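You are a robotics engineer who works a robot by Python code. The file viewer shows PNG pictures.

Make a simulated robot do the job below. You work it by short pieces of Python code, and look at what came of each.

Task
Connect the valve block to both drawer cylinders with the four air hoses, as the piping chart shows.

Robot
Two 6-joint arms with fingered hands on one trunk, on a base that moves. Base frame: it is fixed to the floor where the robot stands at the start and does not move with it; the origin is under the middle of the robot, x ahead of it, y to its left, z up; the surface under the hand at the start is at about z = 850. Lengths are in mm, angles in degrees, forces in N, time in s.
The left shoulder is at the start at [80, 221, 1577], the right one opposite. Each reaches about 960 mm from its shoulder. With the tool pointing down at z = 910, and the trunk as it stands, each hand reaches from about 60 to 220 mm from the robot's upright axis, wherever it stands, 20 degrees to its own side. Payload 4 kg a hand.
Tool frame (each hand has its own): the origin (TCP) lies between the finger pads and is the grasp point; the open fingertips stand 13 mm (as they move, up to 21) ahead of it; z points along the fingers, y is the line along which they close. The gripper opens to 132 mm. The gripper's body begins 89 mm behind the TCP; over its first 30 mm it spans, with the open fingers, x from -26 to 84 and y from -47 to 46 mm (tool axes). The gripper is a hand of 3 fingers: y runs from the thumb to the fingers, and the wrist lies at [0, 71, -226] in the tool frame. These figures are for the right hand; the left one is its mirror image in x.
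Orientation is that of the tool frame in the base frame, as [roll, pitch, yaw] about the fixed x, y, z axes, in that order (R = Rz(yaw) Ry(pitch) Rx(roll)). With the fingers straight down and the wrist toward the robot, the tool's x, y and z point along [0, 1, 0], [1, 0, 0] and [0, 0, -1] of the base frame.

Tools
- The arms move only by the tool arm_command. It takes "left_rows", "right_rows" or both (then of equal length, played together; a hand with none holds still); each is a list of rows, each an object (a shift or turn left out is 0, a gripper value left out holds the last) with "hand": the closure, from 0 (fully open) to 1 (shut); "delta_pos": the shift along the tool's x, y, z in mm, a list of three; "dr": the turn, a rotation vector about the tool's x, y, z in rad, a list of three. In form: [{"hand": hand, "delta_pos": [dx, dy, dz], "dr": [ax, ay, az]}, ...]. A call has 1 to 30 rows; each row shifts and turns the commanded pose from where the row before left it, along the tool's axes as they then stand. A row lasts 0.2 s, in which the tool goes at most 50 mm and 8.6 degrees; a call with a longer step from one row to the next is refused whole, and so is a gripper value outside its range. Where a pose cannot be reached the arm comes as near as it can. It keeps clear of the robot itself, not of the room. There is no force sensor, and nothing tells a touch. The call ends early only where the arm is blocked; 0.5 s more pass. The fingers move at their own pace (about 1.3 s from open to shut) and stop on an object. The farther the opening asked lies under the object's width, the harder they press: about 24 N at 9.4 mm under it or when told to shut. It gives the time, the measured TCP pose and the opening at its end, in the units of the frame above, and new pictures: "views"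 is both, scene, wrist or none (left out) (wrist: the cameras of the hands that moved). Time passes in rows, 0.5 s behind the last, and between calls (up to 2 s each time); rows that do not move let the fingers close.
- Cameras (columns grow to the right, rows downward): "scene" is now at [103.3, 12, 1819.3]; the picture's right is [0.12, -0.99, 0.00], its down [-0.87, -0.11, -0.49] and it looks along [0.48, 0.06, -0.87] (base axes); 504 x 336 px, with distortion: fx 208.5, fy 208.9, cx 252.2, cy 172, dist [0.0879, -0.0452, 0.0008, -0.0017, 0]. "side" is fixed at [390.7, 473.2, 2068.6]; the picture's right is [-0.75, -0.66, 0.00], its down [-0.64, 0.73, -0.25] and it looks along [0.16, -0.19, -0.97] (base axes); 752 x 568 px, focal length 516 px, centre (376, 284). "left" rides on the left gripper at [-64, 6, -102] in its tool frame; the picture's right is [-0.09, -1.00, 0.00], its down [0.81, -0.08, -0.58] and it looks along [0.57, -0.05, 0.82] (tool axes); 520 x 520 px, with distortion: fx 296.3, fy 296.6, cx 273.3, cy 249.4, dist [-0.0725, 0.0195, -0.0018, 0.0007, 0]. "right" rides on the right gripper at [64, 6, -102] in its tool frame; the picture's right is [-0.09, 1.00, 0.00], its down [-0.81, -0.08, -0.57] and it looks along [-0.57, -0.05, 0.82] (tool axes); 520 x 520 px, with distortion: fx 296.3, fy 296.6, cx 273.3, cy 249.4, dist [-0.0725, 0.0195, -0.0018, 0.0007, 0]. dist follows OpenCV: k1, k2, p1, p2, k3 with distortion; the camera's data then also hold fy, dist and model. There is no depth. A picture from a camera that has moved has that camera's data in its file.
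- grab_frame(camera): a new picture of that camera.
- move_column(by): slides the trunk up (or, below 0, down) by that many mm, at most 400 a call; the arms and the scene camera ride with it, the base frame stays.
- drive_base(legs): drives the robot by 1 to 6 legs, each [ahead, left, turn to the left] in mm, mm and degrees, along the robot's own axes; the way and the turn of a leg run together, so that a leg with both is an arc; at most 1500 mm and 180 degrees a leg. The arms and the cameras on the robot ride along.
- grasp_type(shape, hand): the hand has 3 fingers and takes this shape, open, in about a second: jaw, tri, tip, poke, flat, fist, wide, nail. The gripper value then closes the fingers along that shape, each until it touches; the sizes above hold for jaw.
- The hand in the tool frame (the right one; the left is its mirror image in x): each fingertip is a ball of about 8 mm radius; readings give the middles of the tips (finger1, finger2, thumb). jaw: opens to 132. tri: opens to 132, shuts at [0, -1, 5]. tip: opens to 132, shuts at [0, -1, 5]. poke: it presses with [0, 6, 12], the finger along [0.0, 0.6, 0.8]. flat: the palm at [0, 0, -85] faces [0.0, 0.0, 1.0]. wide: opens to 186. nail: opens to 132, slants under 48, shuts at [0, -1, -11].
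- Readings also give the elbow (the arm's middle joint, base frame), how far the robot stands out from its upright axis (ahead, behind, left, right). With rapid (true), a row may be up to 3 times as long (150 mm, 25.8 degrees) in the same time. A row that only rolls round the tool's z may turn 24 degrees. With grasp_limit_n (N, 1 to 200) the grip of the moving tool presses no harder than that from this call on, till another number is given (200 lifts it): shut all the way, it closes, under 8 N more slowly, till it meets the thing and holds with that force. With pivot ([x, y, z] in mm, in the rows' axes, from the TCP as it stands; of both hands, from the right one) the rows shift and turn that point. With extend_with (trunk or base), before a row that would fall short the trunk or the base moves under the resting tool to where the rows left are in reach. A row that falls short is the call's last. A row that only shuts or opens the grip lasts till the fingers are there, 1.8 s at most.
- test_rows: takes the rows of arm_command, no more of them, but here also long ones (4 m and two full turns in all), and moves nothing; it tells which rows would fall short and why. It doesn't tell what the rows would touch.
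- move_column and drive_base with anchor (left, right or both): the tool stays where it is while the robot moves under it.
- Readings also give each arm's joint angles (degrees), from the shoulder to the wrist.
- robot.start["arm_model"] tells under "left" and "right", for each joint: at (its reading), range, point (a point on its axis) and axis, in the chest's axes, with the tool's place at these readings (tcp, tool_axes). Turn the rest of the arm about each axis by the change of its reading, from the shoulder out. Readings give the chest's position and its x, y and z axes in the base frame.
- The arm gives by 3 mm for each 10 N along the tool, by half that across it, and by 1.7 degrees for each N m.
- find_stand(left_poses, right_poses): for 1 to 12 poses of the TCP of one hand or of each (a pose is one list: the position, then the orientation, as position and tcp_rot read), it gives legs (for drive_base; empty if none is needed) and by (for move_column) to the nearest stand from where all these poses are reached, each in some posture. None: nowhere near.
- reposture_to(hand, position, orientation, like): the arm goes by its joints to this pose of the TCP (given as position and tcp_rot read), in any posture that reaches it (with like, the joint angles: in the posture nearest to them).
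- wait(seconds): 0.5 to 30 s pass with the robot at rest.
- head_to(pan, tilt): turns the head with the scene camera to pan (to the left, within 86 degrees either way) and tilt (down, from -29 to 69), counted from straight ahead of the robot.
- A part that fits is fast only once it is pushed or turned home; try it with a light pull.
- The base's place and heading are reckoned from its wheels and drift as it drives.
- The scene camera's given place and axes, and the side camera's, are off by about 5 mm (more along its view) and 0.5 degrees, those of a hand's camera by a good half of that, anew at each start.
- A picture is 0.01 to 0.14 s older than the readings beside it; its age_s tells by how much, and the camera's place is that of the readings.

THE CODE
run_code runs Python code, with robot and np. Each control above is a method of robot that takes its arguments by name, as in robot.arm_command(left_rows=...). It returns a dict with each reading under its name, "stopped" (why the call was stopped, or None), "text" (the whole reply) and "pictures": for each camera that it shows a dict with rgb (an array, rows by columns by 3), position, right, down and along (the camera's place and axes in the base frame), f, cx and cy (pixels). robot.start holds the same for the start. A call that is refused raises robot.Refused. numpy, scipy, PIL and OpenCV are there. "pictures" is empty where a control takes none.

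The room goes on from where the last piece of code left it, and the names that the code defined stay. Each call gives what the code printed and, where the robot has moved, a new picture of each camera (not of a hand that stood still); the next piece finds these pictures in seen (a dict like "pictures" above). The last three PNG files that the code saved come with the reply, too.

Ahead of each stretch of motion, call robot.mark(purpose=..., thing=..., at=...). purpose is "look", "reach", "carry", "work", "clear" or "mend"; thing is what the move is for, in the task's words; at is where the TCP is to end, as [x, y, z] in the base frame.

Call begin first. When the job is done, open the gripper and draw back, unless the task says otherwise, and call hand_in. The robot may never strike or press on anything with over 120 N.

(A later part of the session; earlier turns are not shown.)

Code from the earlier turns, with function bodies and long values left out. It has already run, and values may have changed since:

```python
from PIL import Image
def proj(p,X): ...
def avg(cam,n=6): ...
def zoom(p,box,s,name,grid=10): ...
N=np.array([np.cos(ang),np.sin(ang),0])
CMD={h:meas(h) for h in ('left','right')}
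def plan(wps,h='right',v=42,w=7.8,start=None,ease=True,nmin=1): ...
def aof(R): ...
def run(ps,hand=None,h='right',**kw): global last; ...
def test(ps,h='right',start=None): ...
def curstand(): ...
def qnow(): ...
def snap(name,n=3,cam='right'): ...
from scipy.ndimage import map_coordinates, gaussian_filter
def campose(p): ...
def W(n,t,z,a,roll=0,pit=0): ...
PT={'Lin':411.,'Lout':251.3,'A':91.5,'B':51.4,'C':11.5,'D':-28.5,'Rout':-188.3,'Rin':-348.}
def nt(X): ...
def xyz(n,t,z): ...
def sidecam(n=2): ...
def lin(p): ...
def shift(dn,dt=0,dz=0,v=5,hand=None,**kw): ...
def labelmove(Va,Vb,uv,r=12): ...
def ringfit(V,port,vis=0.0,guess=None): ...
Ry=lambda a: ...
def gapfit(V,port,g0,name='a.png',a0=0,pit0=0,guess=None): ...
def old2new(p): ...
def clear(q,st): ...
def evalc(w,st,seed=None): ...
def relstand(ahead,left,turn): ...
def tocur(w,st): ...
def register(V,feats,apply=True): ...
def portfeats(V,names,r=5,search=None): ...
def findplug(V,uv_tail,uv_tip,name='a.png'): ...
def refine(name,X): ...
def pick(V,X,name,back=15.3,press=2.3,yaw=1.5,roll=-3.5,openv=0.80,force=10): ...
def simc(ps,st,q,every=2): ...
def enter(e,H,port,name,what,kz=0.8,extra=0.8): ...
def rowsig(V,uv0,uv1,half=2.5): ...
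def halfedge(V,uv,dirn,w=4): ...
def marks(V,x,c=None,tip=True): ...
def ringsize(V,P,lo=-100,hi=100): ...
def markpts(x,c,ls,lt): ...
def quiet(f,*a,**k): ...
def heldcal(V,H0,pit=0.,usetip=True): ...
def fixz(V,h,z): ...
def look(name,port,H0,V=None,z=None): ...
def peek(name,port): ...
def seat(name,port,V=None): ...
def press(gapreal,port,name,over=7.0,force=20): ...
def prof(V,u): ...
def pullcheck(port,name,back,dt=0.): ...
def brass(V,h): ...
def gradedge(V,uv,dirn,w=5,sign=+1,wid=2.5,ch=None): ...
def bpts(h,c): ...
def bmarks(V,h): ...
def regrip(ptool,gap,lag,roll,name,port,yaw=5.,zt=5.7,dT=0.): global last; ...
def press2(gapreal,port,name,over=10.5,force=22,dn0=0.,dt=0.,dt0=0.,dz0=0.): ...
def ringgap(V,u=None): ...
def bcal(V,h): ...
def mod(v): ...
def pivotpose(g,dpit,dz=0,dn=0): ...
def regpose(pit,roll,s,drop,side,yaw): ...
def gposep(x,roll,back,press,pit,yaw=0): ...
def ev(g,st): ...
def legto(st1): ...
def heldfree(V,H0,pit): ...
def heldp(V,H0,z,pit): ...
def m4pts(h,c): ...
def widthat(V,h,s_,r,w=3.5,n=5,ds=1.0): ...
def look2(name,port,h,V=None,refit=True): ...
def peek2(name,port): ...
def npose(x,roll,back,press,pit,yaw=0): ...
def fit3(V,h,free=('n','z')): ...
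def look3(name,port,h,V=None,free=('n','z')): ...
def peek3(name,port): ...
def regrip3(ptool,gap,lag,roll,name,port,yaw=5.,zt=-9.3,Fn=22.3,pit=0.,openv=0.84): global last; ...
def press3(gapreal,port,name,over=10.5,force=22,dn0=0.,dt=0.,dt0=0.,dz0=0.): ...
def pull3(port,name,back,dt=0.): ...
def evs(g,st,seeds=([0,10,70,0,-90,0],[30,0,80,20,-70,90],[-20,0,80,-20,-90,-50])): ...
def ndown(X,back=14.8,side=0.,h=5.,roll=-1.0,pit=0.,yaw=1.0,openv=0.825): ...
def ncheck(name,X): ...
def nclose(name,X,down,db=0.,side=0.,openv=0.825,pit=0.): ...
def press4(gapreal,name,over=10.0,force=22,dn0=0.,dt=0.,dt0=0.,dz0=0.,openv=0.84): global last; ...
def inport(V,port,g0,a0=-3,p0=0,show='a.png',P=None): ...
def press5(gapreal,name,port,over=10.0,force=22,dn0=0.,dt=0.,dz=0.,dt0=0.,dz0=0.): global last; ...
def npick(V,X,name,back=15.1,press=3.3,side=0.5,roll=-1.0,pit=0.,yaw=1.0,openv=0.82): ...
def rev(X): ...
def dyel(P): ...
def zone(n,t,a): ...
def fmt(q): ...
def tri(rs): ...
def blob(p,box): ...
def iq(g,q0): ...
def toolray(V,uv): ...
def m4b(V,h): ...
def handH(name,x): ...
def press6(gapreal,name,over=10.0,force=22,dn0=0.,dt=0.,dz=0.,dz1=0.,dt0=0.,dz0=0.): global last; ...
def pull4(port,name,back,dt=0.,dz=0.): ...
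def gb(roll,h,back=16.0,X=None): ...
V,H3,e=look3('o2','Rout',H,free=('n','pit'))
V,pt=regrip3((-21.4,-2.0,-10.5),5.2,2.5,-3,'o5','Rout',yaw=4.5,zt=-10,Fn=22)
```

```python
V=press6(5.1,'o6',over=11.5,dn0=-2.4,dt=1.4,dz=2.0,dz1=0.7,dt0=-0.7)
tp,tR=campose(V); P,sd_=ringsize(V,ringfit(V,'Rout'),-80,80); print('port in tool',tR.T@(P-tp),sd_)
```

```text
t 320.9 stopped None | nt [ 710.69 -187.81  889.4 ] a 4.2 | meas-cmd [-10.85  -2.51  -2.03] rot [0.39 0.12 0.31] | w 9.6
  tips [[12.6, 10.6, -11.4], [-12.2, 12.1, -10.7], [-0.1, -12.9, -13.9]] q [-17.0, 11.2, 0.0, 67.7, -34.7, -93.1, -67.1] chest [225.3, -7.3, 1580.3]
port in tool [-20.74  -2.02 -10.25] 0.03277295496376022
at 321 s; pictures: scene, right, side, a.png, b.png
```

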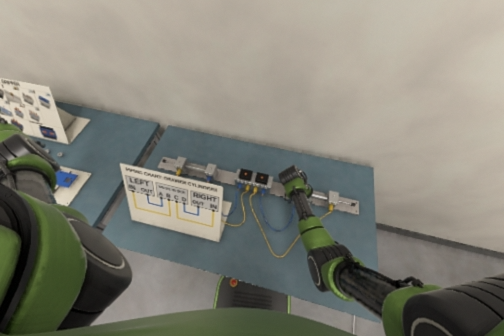

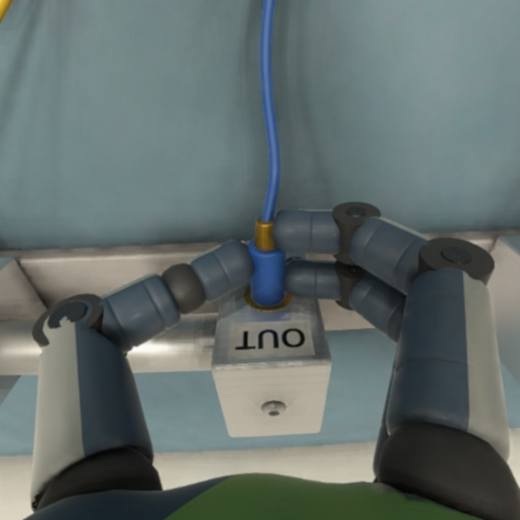

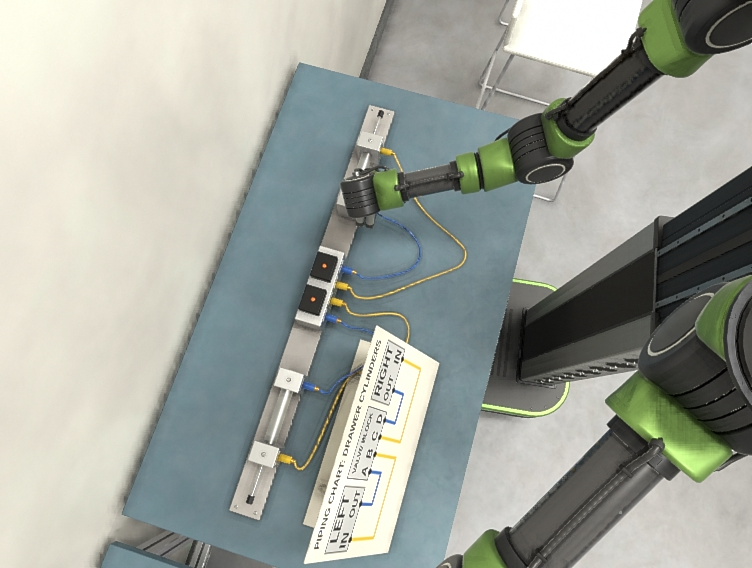

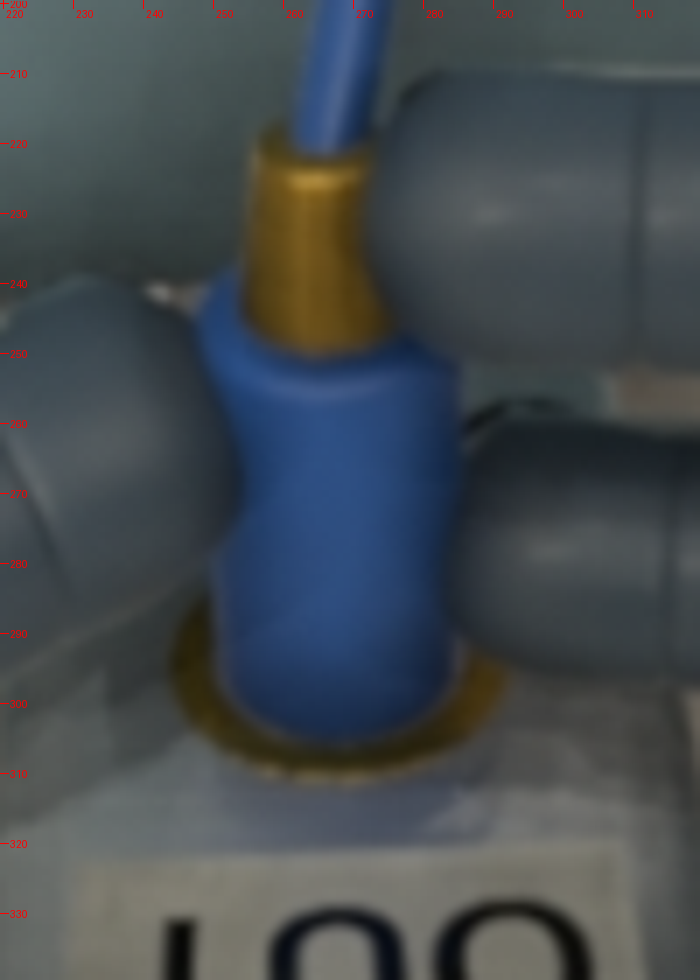

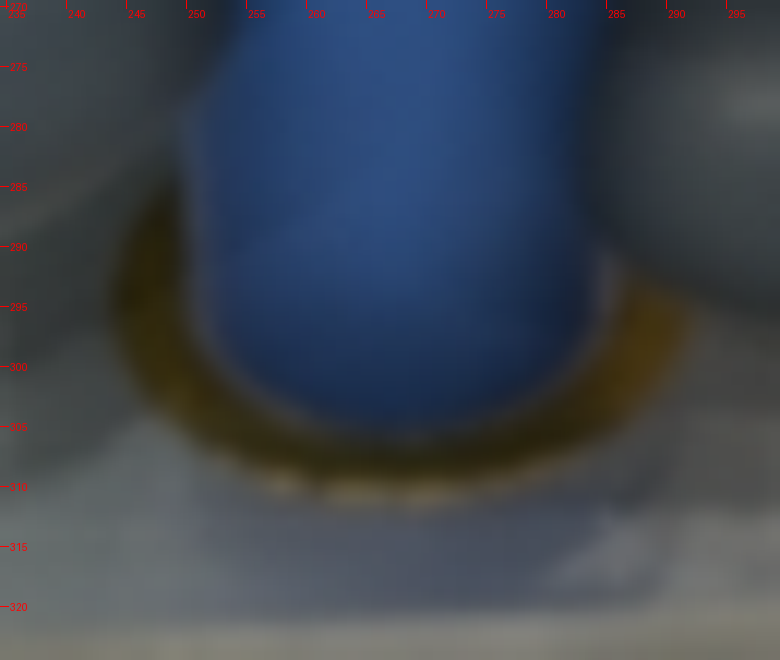

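```python
V=pull4('RIGHT OUT','o7',14.5,1.8,1.6)
tp,tR=campose(V); P,sd_=ringsize(V,ringfit(V,'Rout'),-80,80); print('port in tool',tR.T@(P-tp),sd_)
```

```text
t 321.9 stopped None | nt [ 709.92 -187.34  890.2 ] a 4.0 | meas-cmd [ 2.88 -0.24  0.37] rot [ 0.29 -0.39  0.49] | w 9.0
  tips [[12.5, 11.1, -10.9], [-11.8, 12.7, -9.5], [-0.5, -13.8, -13.0]] q [-17.3, 9.8, 0.0, 70.0, -34.7, -93.4, -66.8] chest [228.5, -4.3, 1581.1]
port in tool [-22.07  -2.44  -9.69] 0.028178637514961285
at 322 s; pictures: scene, side, a.png, b.png
```

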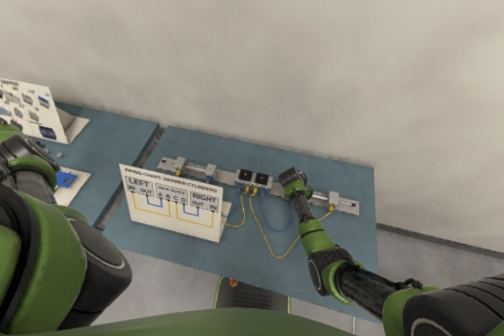

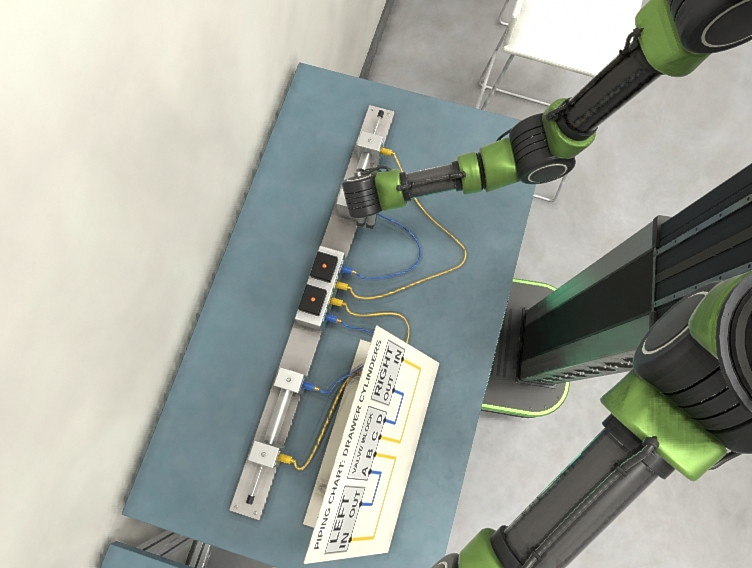

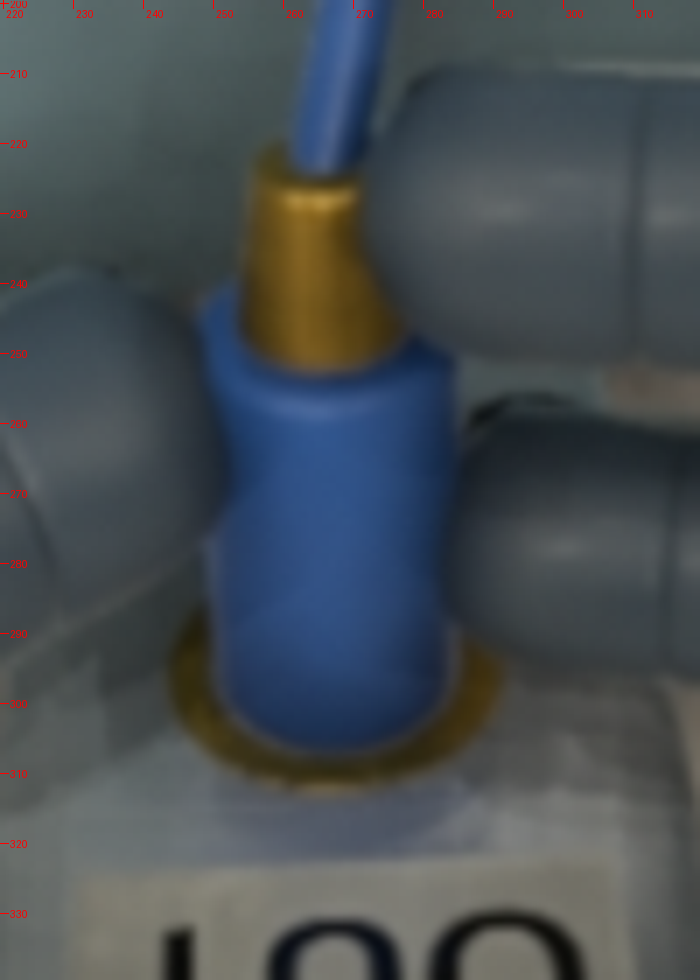

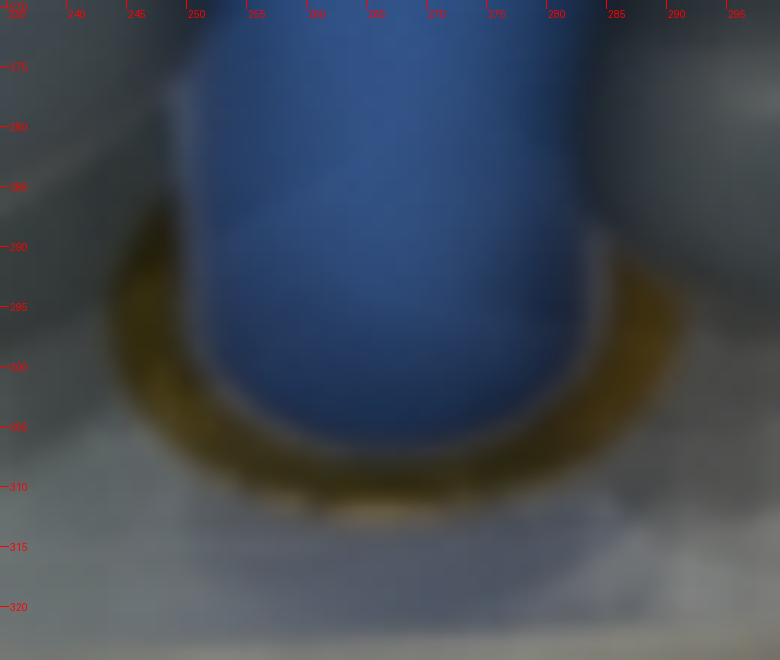

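```python
p,R=CMD['right']; p1=p+2.0*N; up=(p1-32*R[:,2]-8*N,R)
end=W(570,-215,1050,25,-14,0)
ps=[(p1,R)]*2+plan([up,W(660,-195,985,12,-8),end],v=32,start=(p1,R))
hv=[0.82 if (nt(p_)[2]<965) else 0.0 for p_,_ in ps]
for (p_,R_),h_ in zip(ps,hv): print(nt(p_),'%.1f'%aof(R_),h_)
test(ps); q=simc(ps,curstand(),qnow(),every=3)
```

```text
[ 709.04 -187.1   889.83] 4.5 0.82
[ 709.04 -187.1   889.83] 4.5 0.82
[ 705.94 -187.81  905.41] 4.5 0.82
[ 695.31 -189.73  935.28] 6.0 0.82
[ 678.72 -192.08  962.29] 9.1 0.82
[ 658.49 -195.27  986.62] 12.3 0.0
[ 635.72 -199.74 1008.38] 16.1 0.0
[ 610.81 -205.24 1027.37] 19.7 0.0
[ 584.01 -211.58 1043.28] 23.3 0.0
[ 570. -215. 1050.] 25.0 0.0
every row is in reach
right fingertips at the last pose, as now bent (base frame): [[593.0, 44.0, 1064.0], [607.0, 63.0, 1063.0], [620.0, 38.0, 1060.0]]
0 [ 709. -187.  890.] [-17.  11.  69. -35. -94. -68.] err 0.1 clear 209
3 [ 695. -190.  935.] [ -17.    6.   83.  -35. -100.  -74.] err 0.0 clear 214
6 [ 636. -200. 1008.] [ -16.   -4.  108.  -31. -106.  -91.] err 0.0 clear 258
9 [ 570. -215. 1050.] [ -15.  -14.  124.  -27. -107. -101.] err 0.0 clear 307
min clear 209
at 322 s; pictures: scene, side
```

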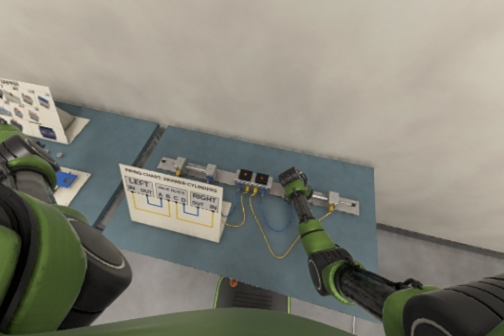

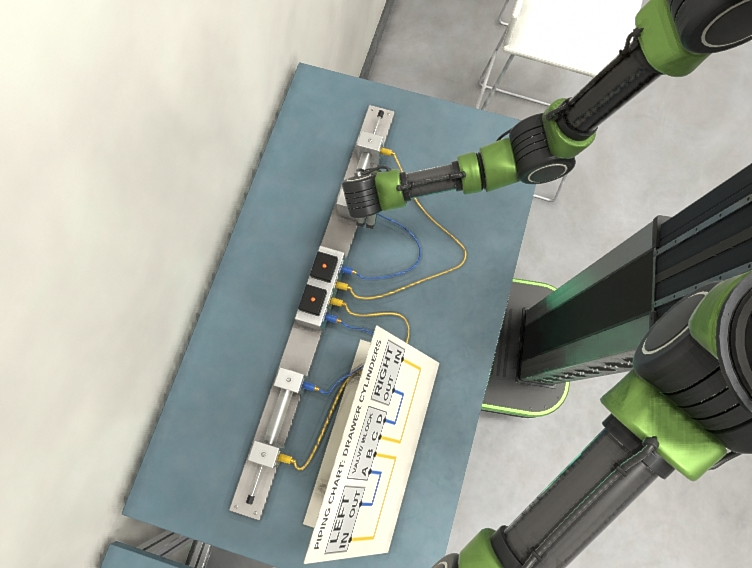

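```python
robot.mark(purpose='clear',thing='blue hose plug in port RIGHT OUT',at=[float(v) for v in end[0]])
run(ps,hand=hv)
V=snap('fin',5); S=sidecam(6); C=avg('scene',6)
zoom(S,(235,95,485,505),3.2,'a.png',50); zoom(C,(105,145,375,265),6,'b.png',50); zoom(V,(60,150,520,470),3,'c.png',50)
```

```text
t 324.5 stopped None | nt [ 568.68 -215.   1050.6 ] a 24.7 | meas-cmd [-1.32 -0.    0.6 ] rot [ 0.3  -0.17  0.28] | w 131.7
  tips [[12.1, 74.0, 5.9], [-11.7, 74.4, 5.8], [-0.5, -75.1, 4.6]] q [-15.8, -15.3, 0.0, 124.6, -27.5, -106.4, -99.9] chest [225.7, -5.0, 1580.3]
at 324 s; pictures: scene, right, side, a.png, b.png, c.png
```

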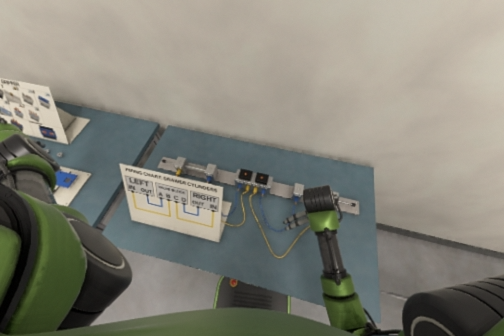

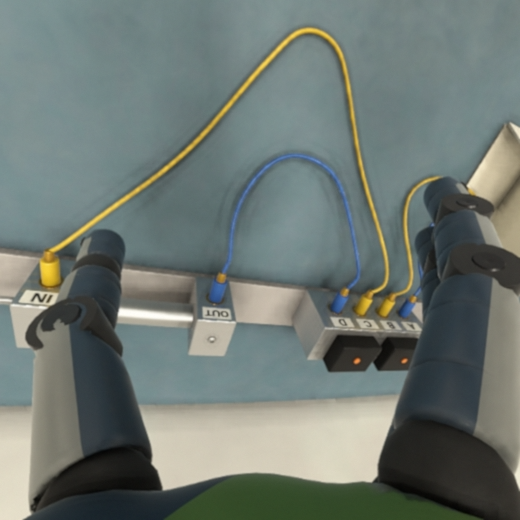

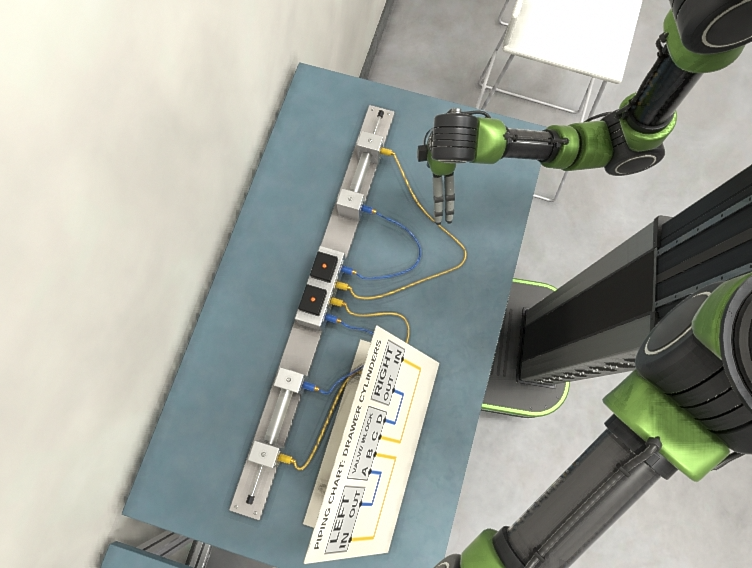

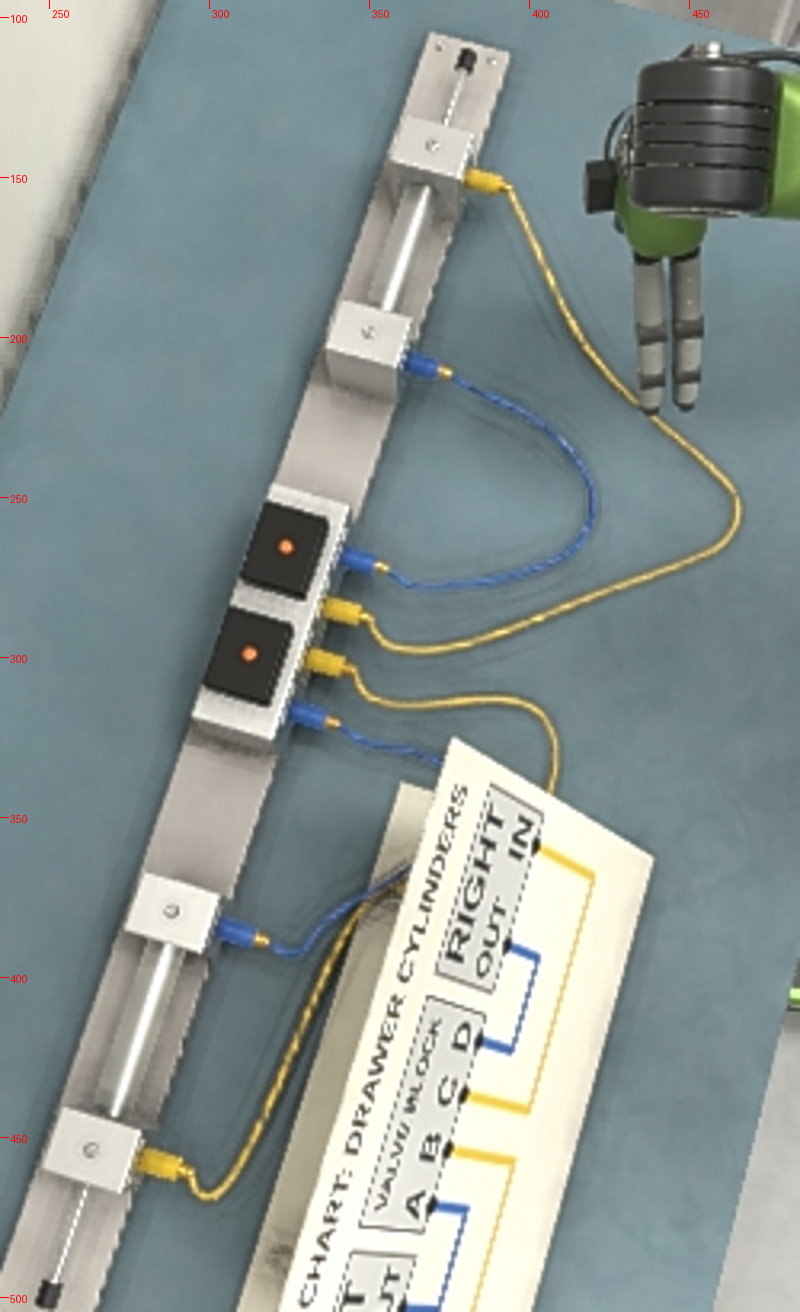

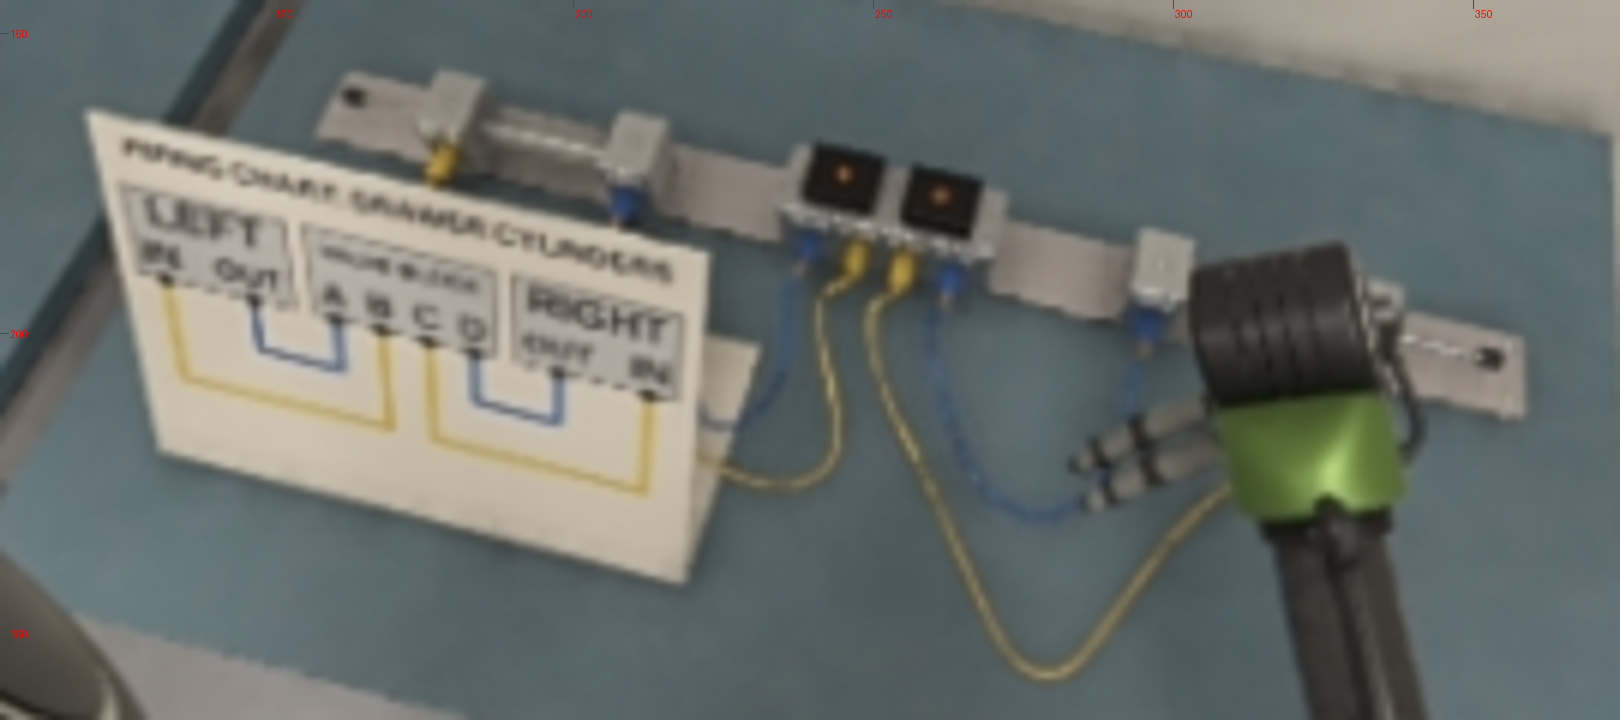

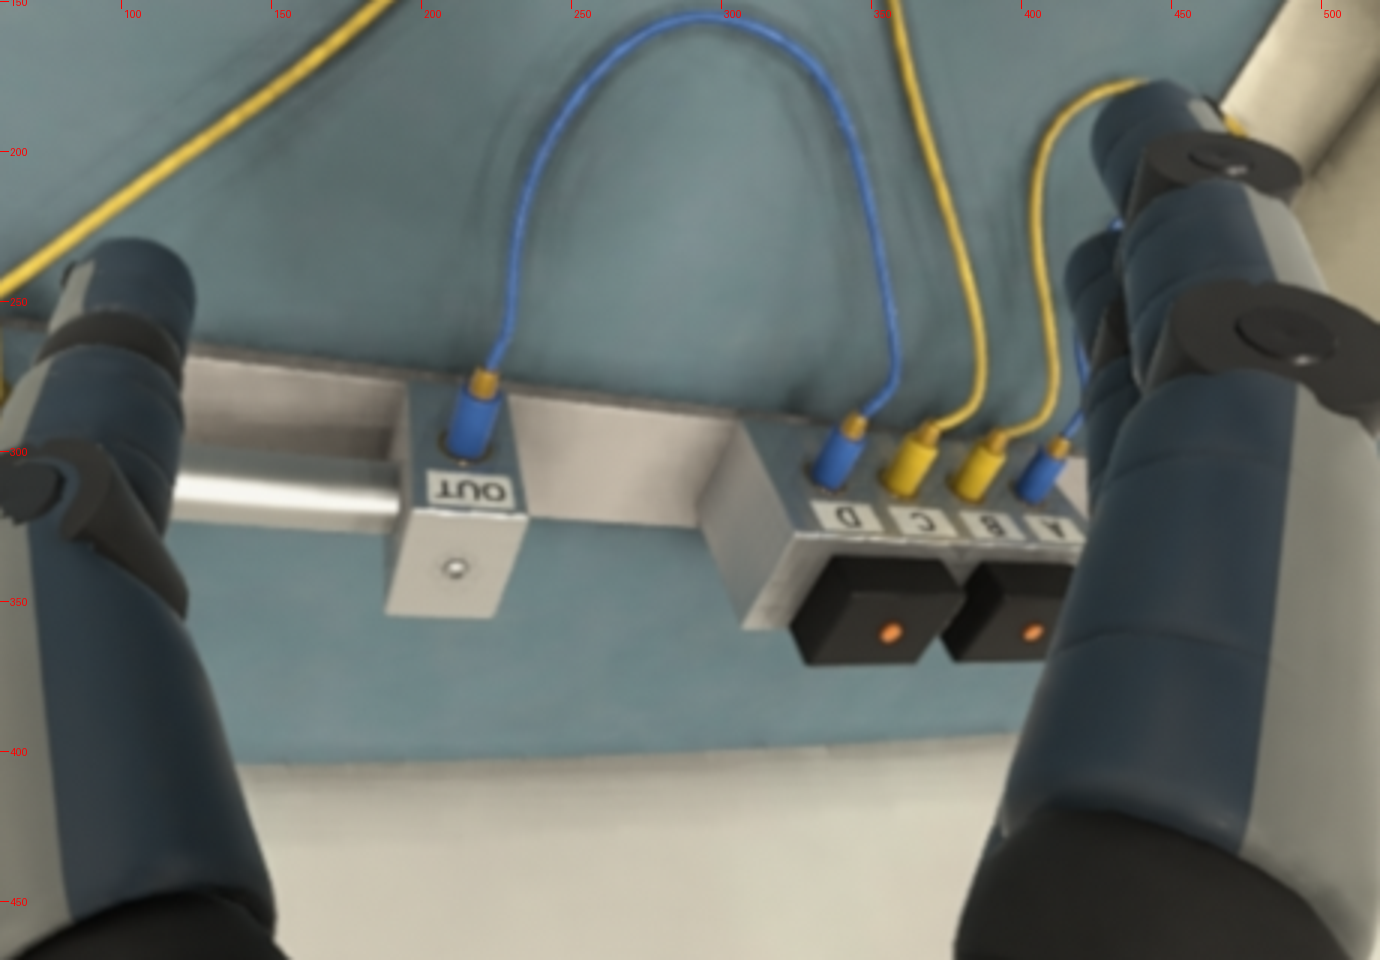

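```python
def rear(c,k,blue):
    rgb=c['rgb'].astype(float); ns=np.arange(694,722,.2); out=[]
    ch=(rgb[...,2]-rgb[...,0]) if blue else (rgb[...,0]+rgb[...,1])/2-rgb[...,2]
    # centre across the sleeve
    ts=np.arange(-14,14,.25); prof=[]
    for t in ts:
        uv=proj(c,np.array([xyz(n,PT[k]+t,899) for n in (712,716,720)])); prof.append(map_coordinates(ch,[uv[:,1],uv[:,0]],order=1).mean())
    prof=np.array(prof); w=np.clip(prof-(prof.max()+prof.min())/2,0,None); t0=(ts*w).sum()/w.sum()
    if blue:
        uv=proj(c,np.array([xyz(n,PT[k]+t0,903) for n in ns])); v=map_coordinates(ch,[uv[:,1],uv[:,0]],order=3)
    else:
        v=0
        for s in (-6,6):
            uv=proj(c,np.array([xyz(n,PT[k]+t0+s,899) for n in ns])); v=v+map_coordinates(ch,[uv[:,1],uv[:,0]],order=3)
    d=np.gradient(v); i=d.argmax(); w=np.clip(d-.5*d[i],0,None)*(abs(ns-ns[i])<4); return t0,(ns*w).sum()/w.sum()
for k,b in (('Lin',0),('Lout',1),('A',1),('B',0),('C',0),('D',1),('Rout',1),('Rin',0)):
    print(k,'side: dT %.1f sleeve rear N %.1f'%rear(S,k,b))
zoom(V,(315,270,435,335),12,'a.png',20)
ims=[]
for k in ('Lin','Lout','A','B','C','D','Rout','Rin'):
    u,v=proj(S,xyz(718,PT[k],899)).round().astype(int); ims.append(zoom(S,(u-17,v-12,u+17,v+12),12,None,100))
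im=Image.new('RGB',(408*4,288*2))
for i,x in enumerate(ims): im.paste(x,(408*(i%4),288*(i//4)))
im.save('b.png')
```

```text
Lin side: dT -1.1 sleeve rear N 701.7
Lout side: dT -1.8 sleeve rear N 702.1
A side: dT -3.3 sleeve rear N 701.5
B side: dT -4.1 sleeve rear N 701.7
C side: dT -4.5 sleeve rear N 701.9
D side: dT -4.9 sleeve rear N 702.8
Rout side: dT -4.3 sleeve rear N 702.3
Rin side: dT -6.5 sleeve rear N 701.6
at 324 s; pictures: a.png, b.png
```

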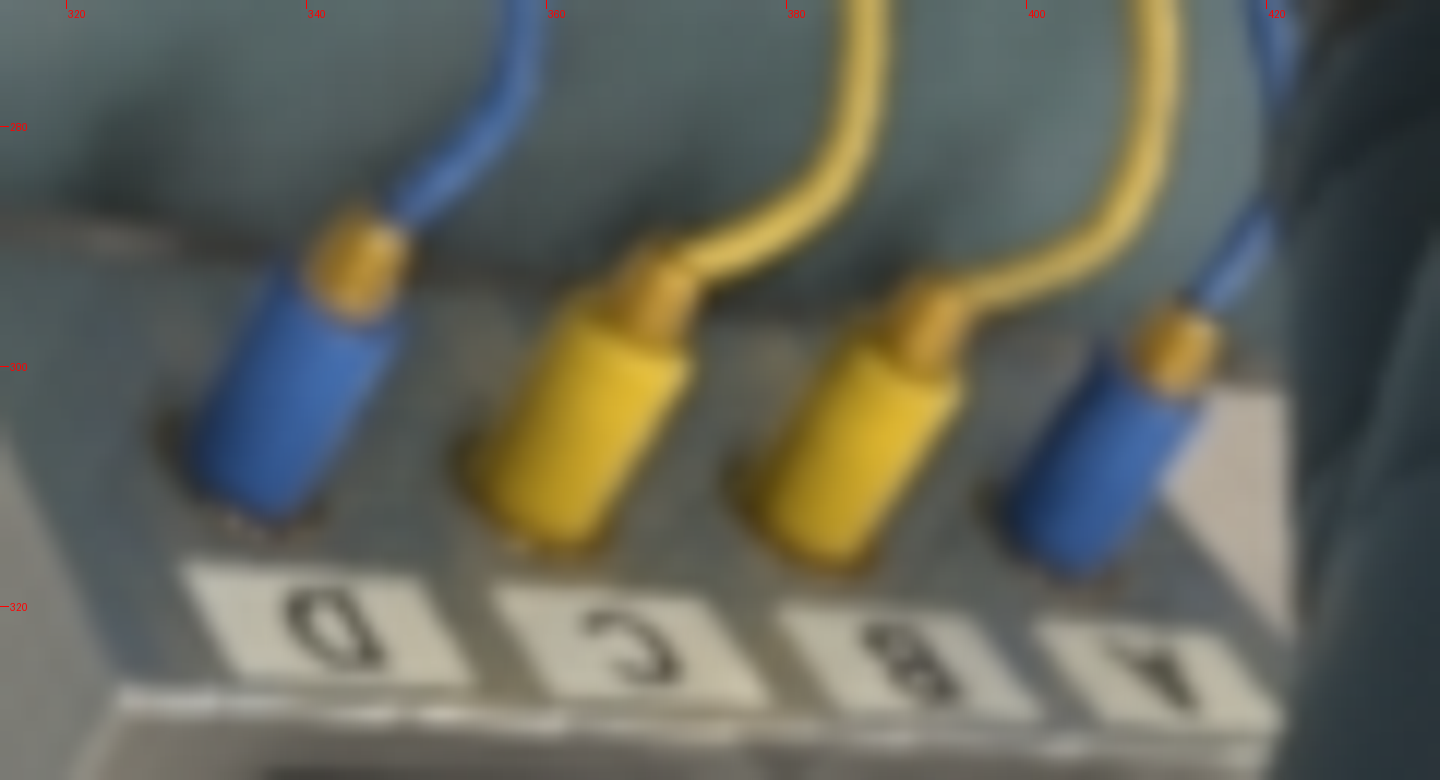

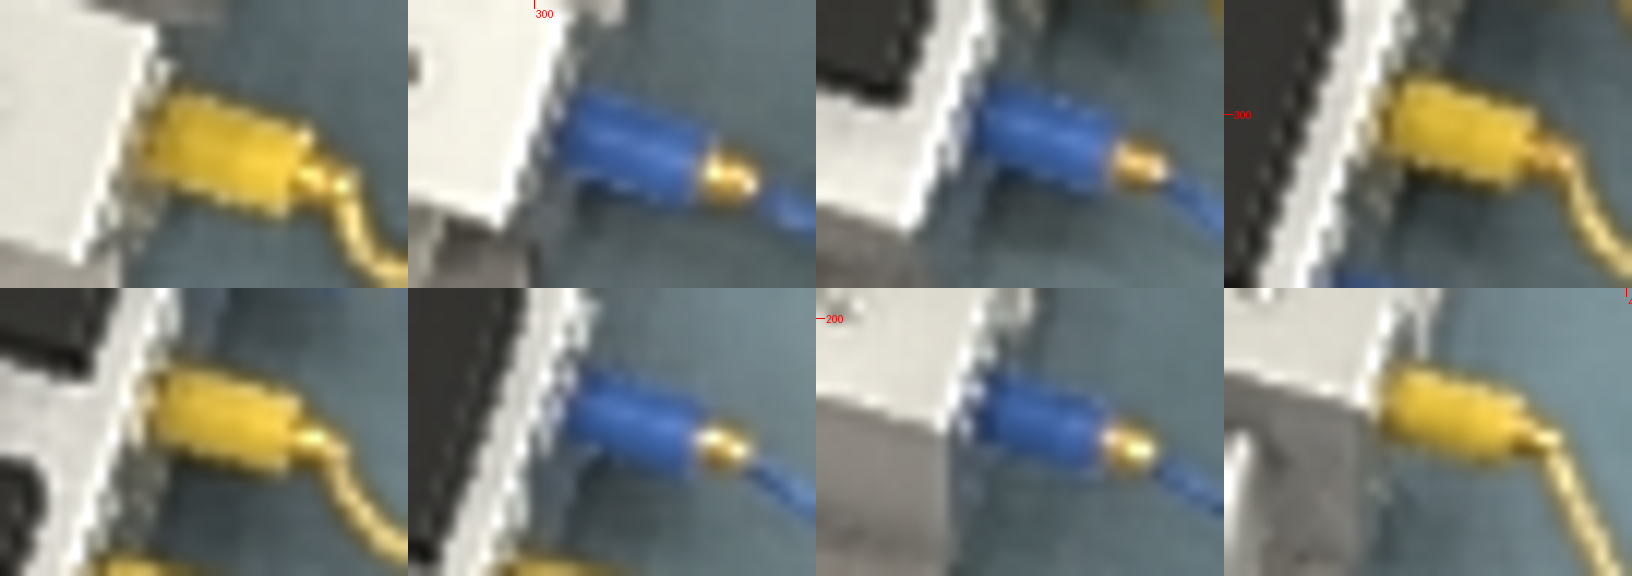

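Request:
hand_in()

```text
Handed in.
```

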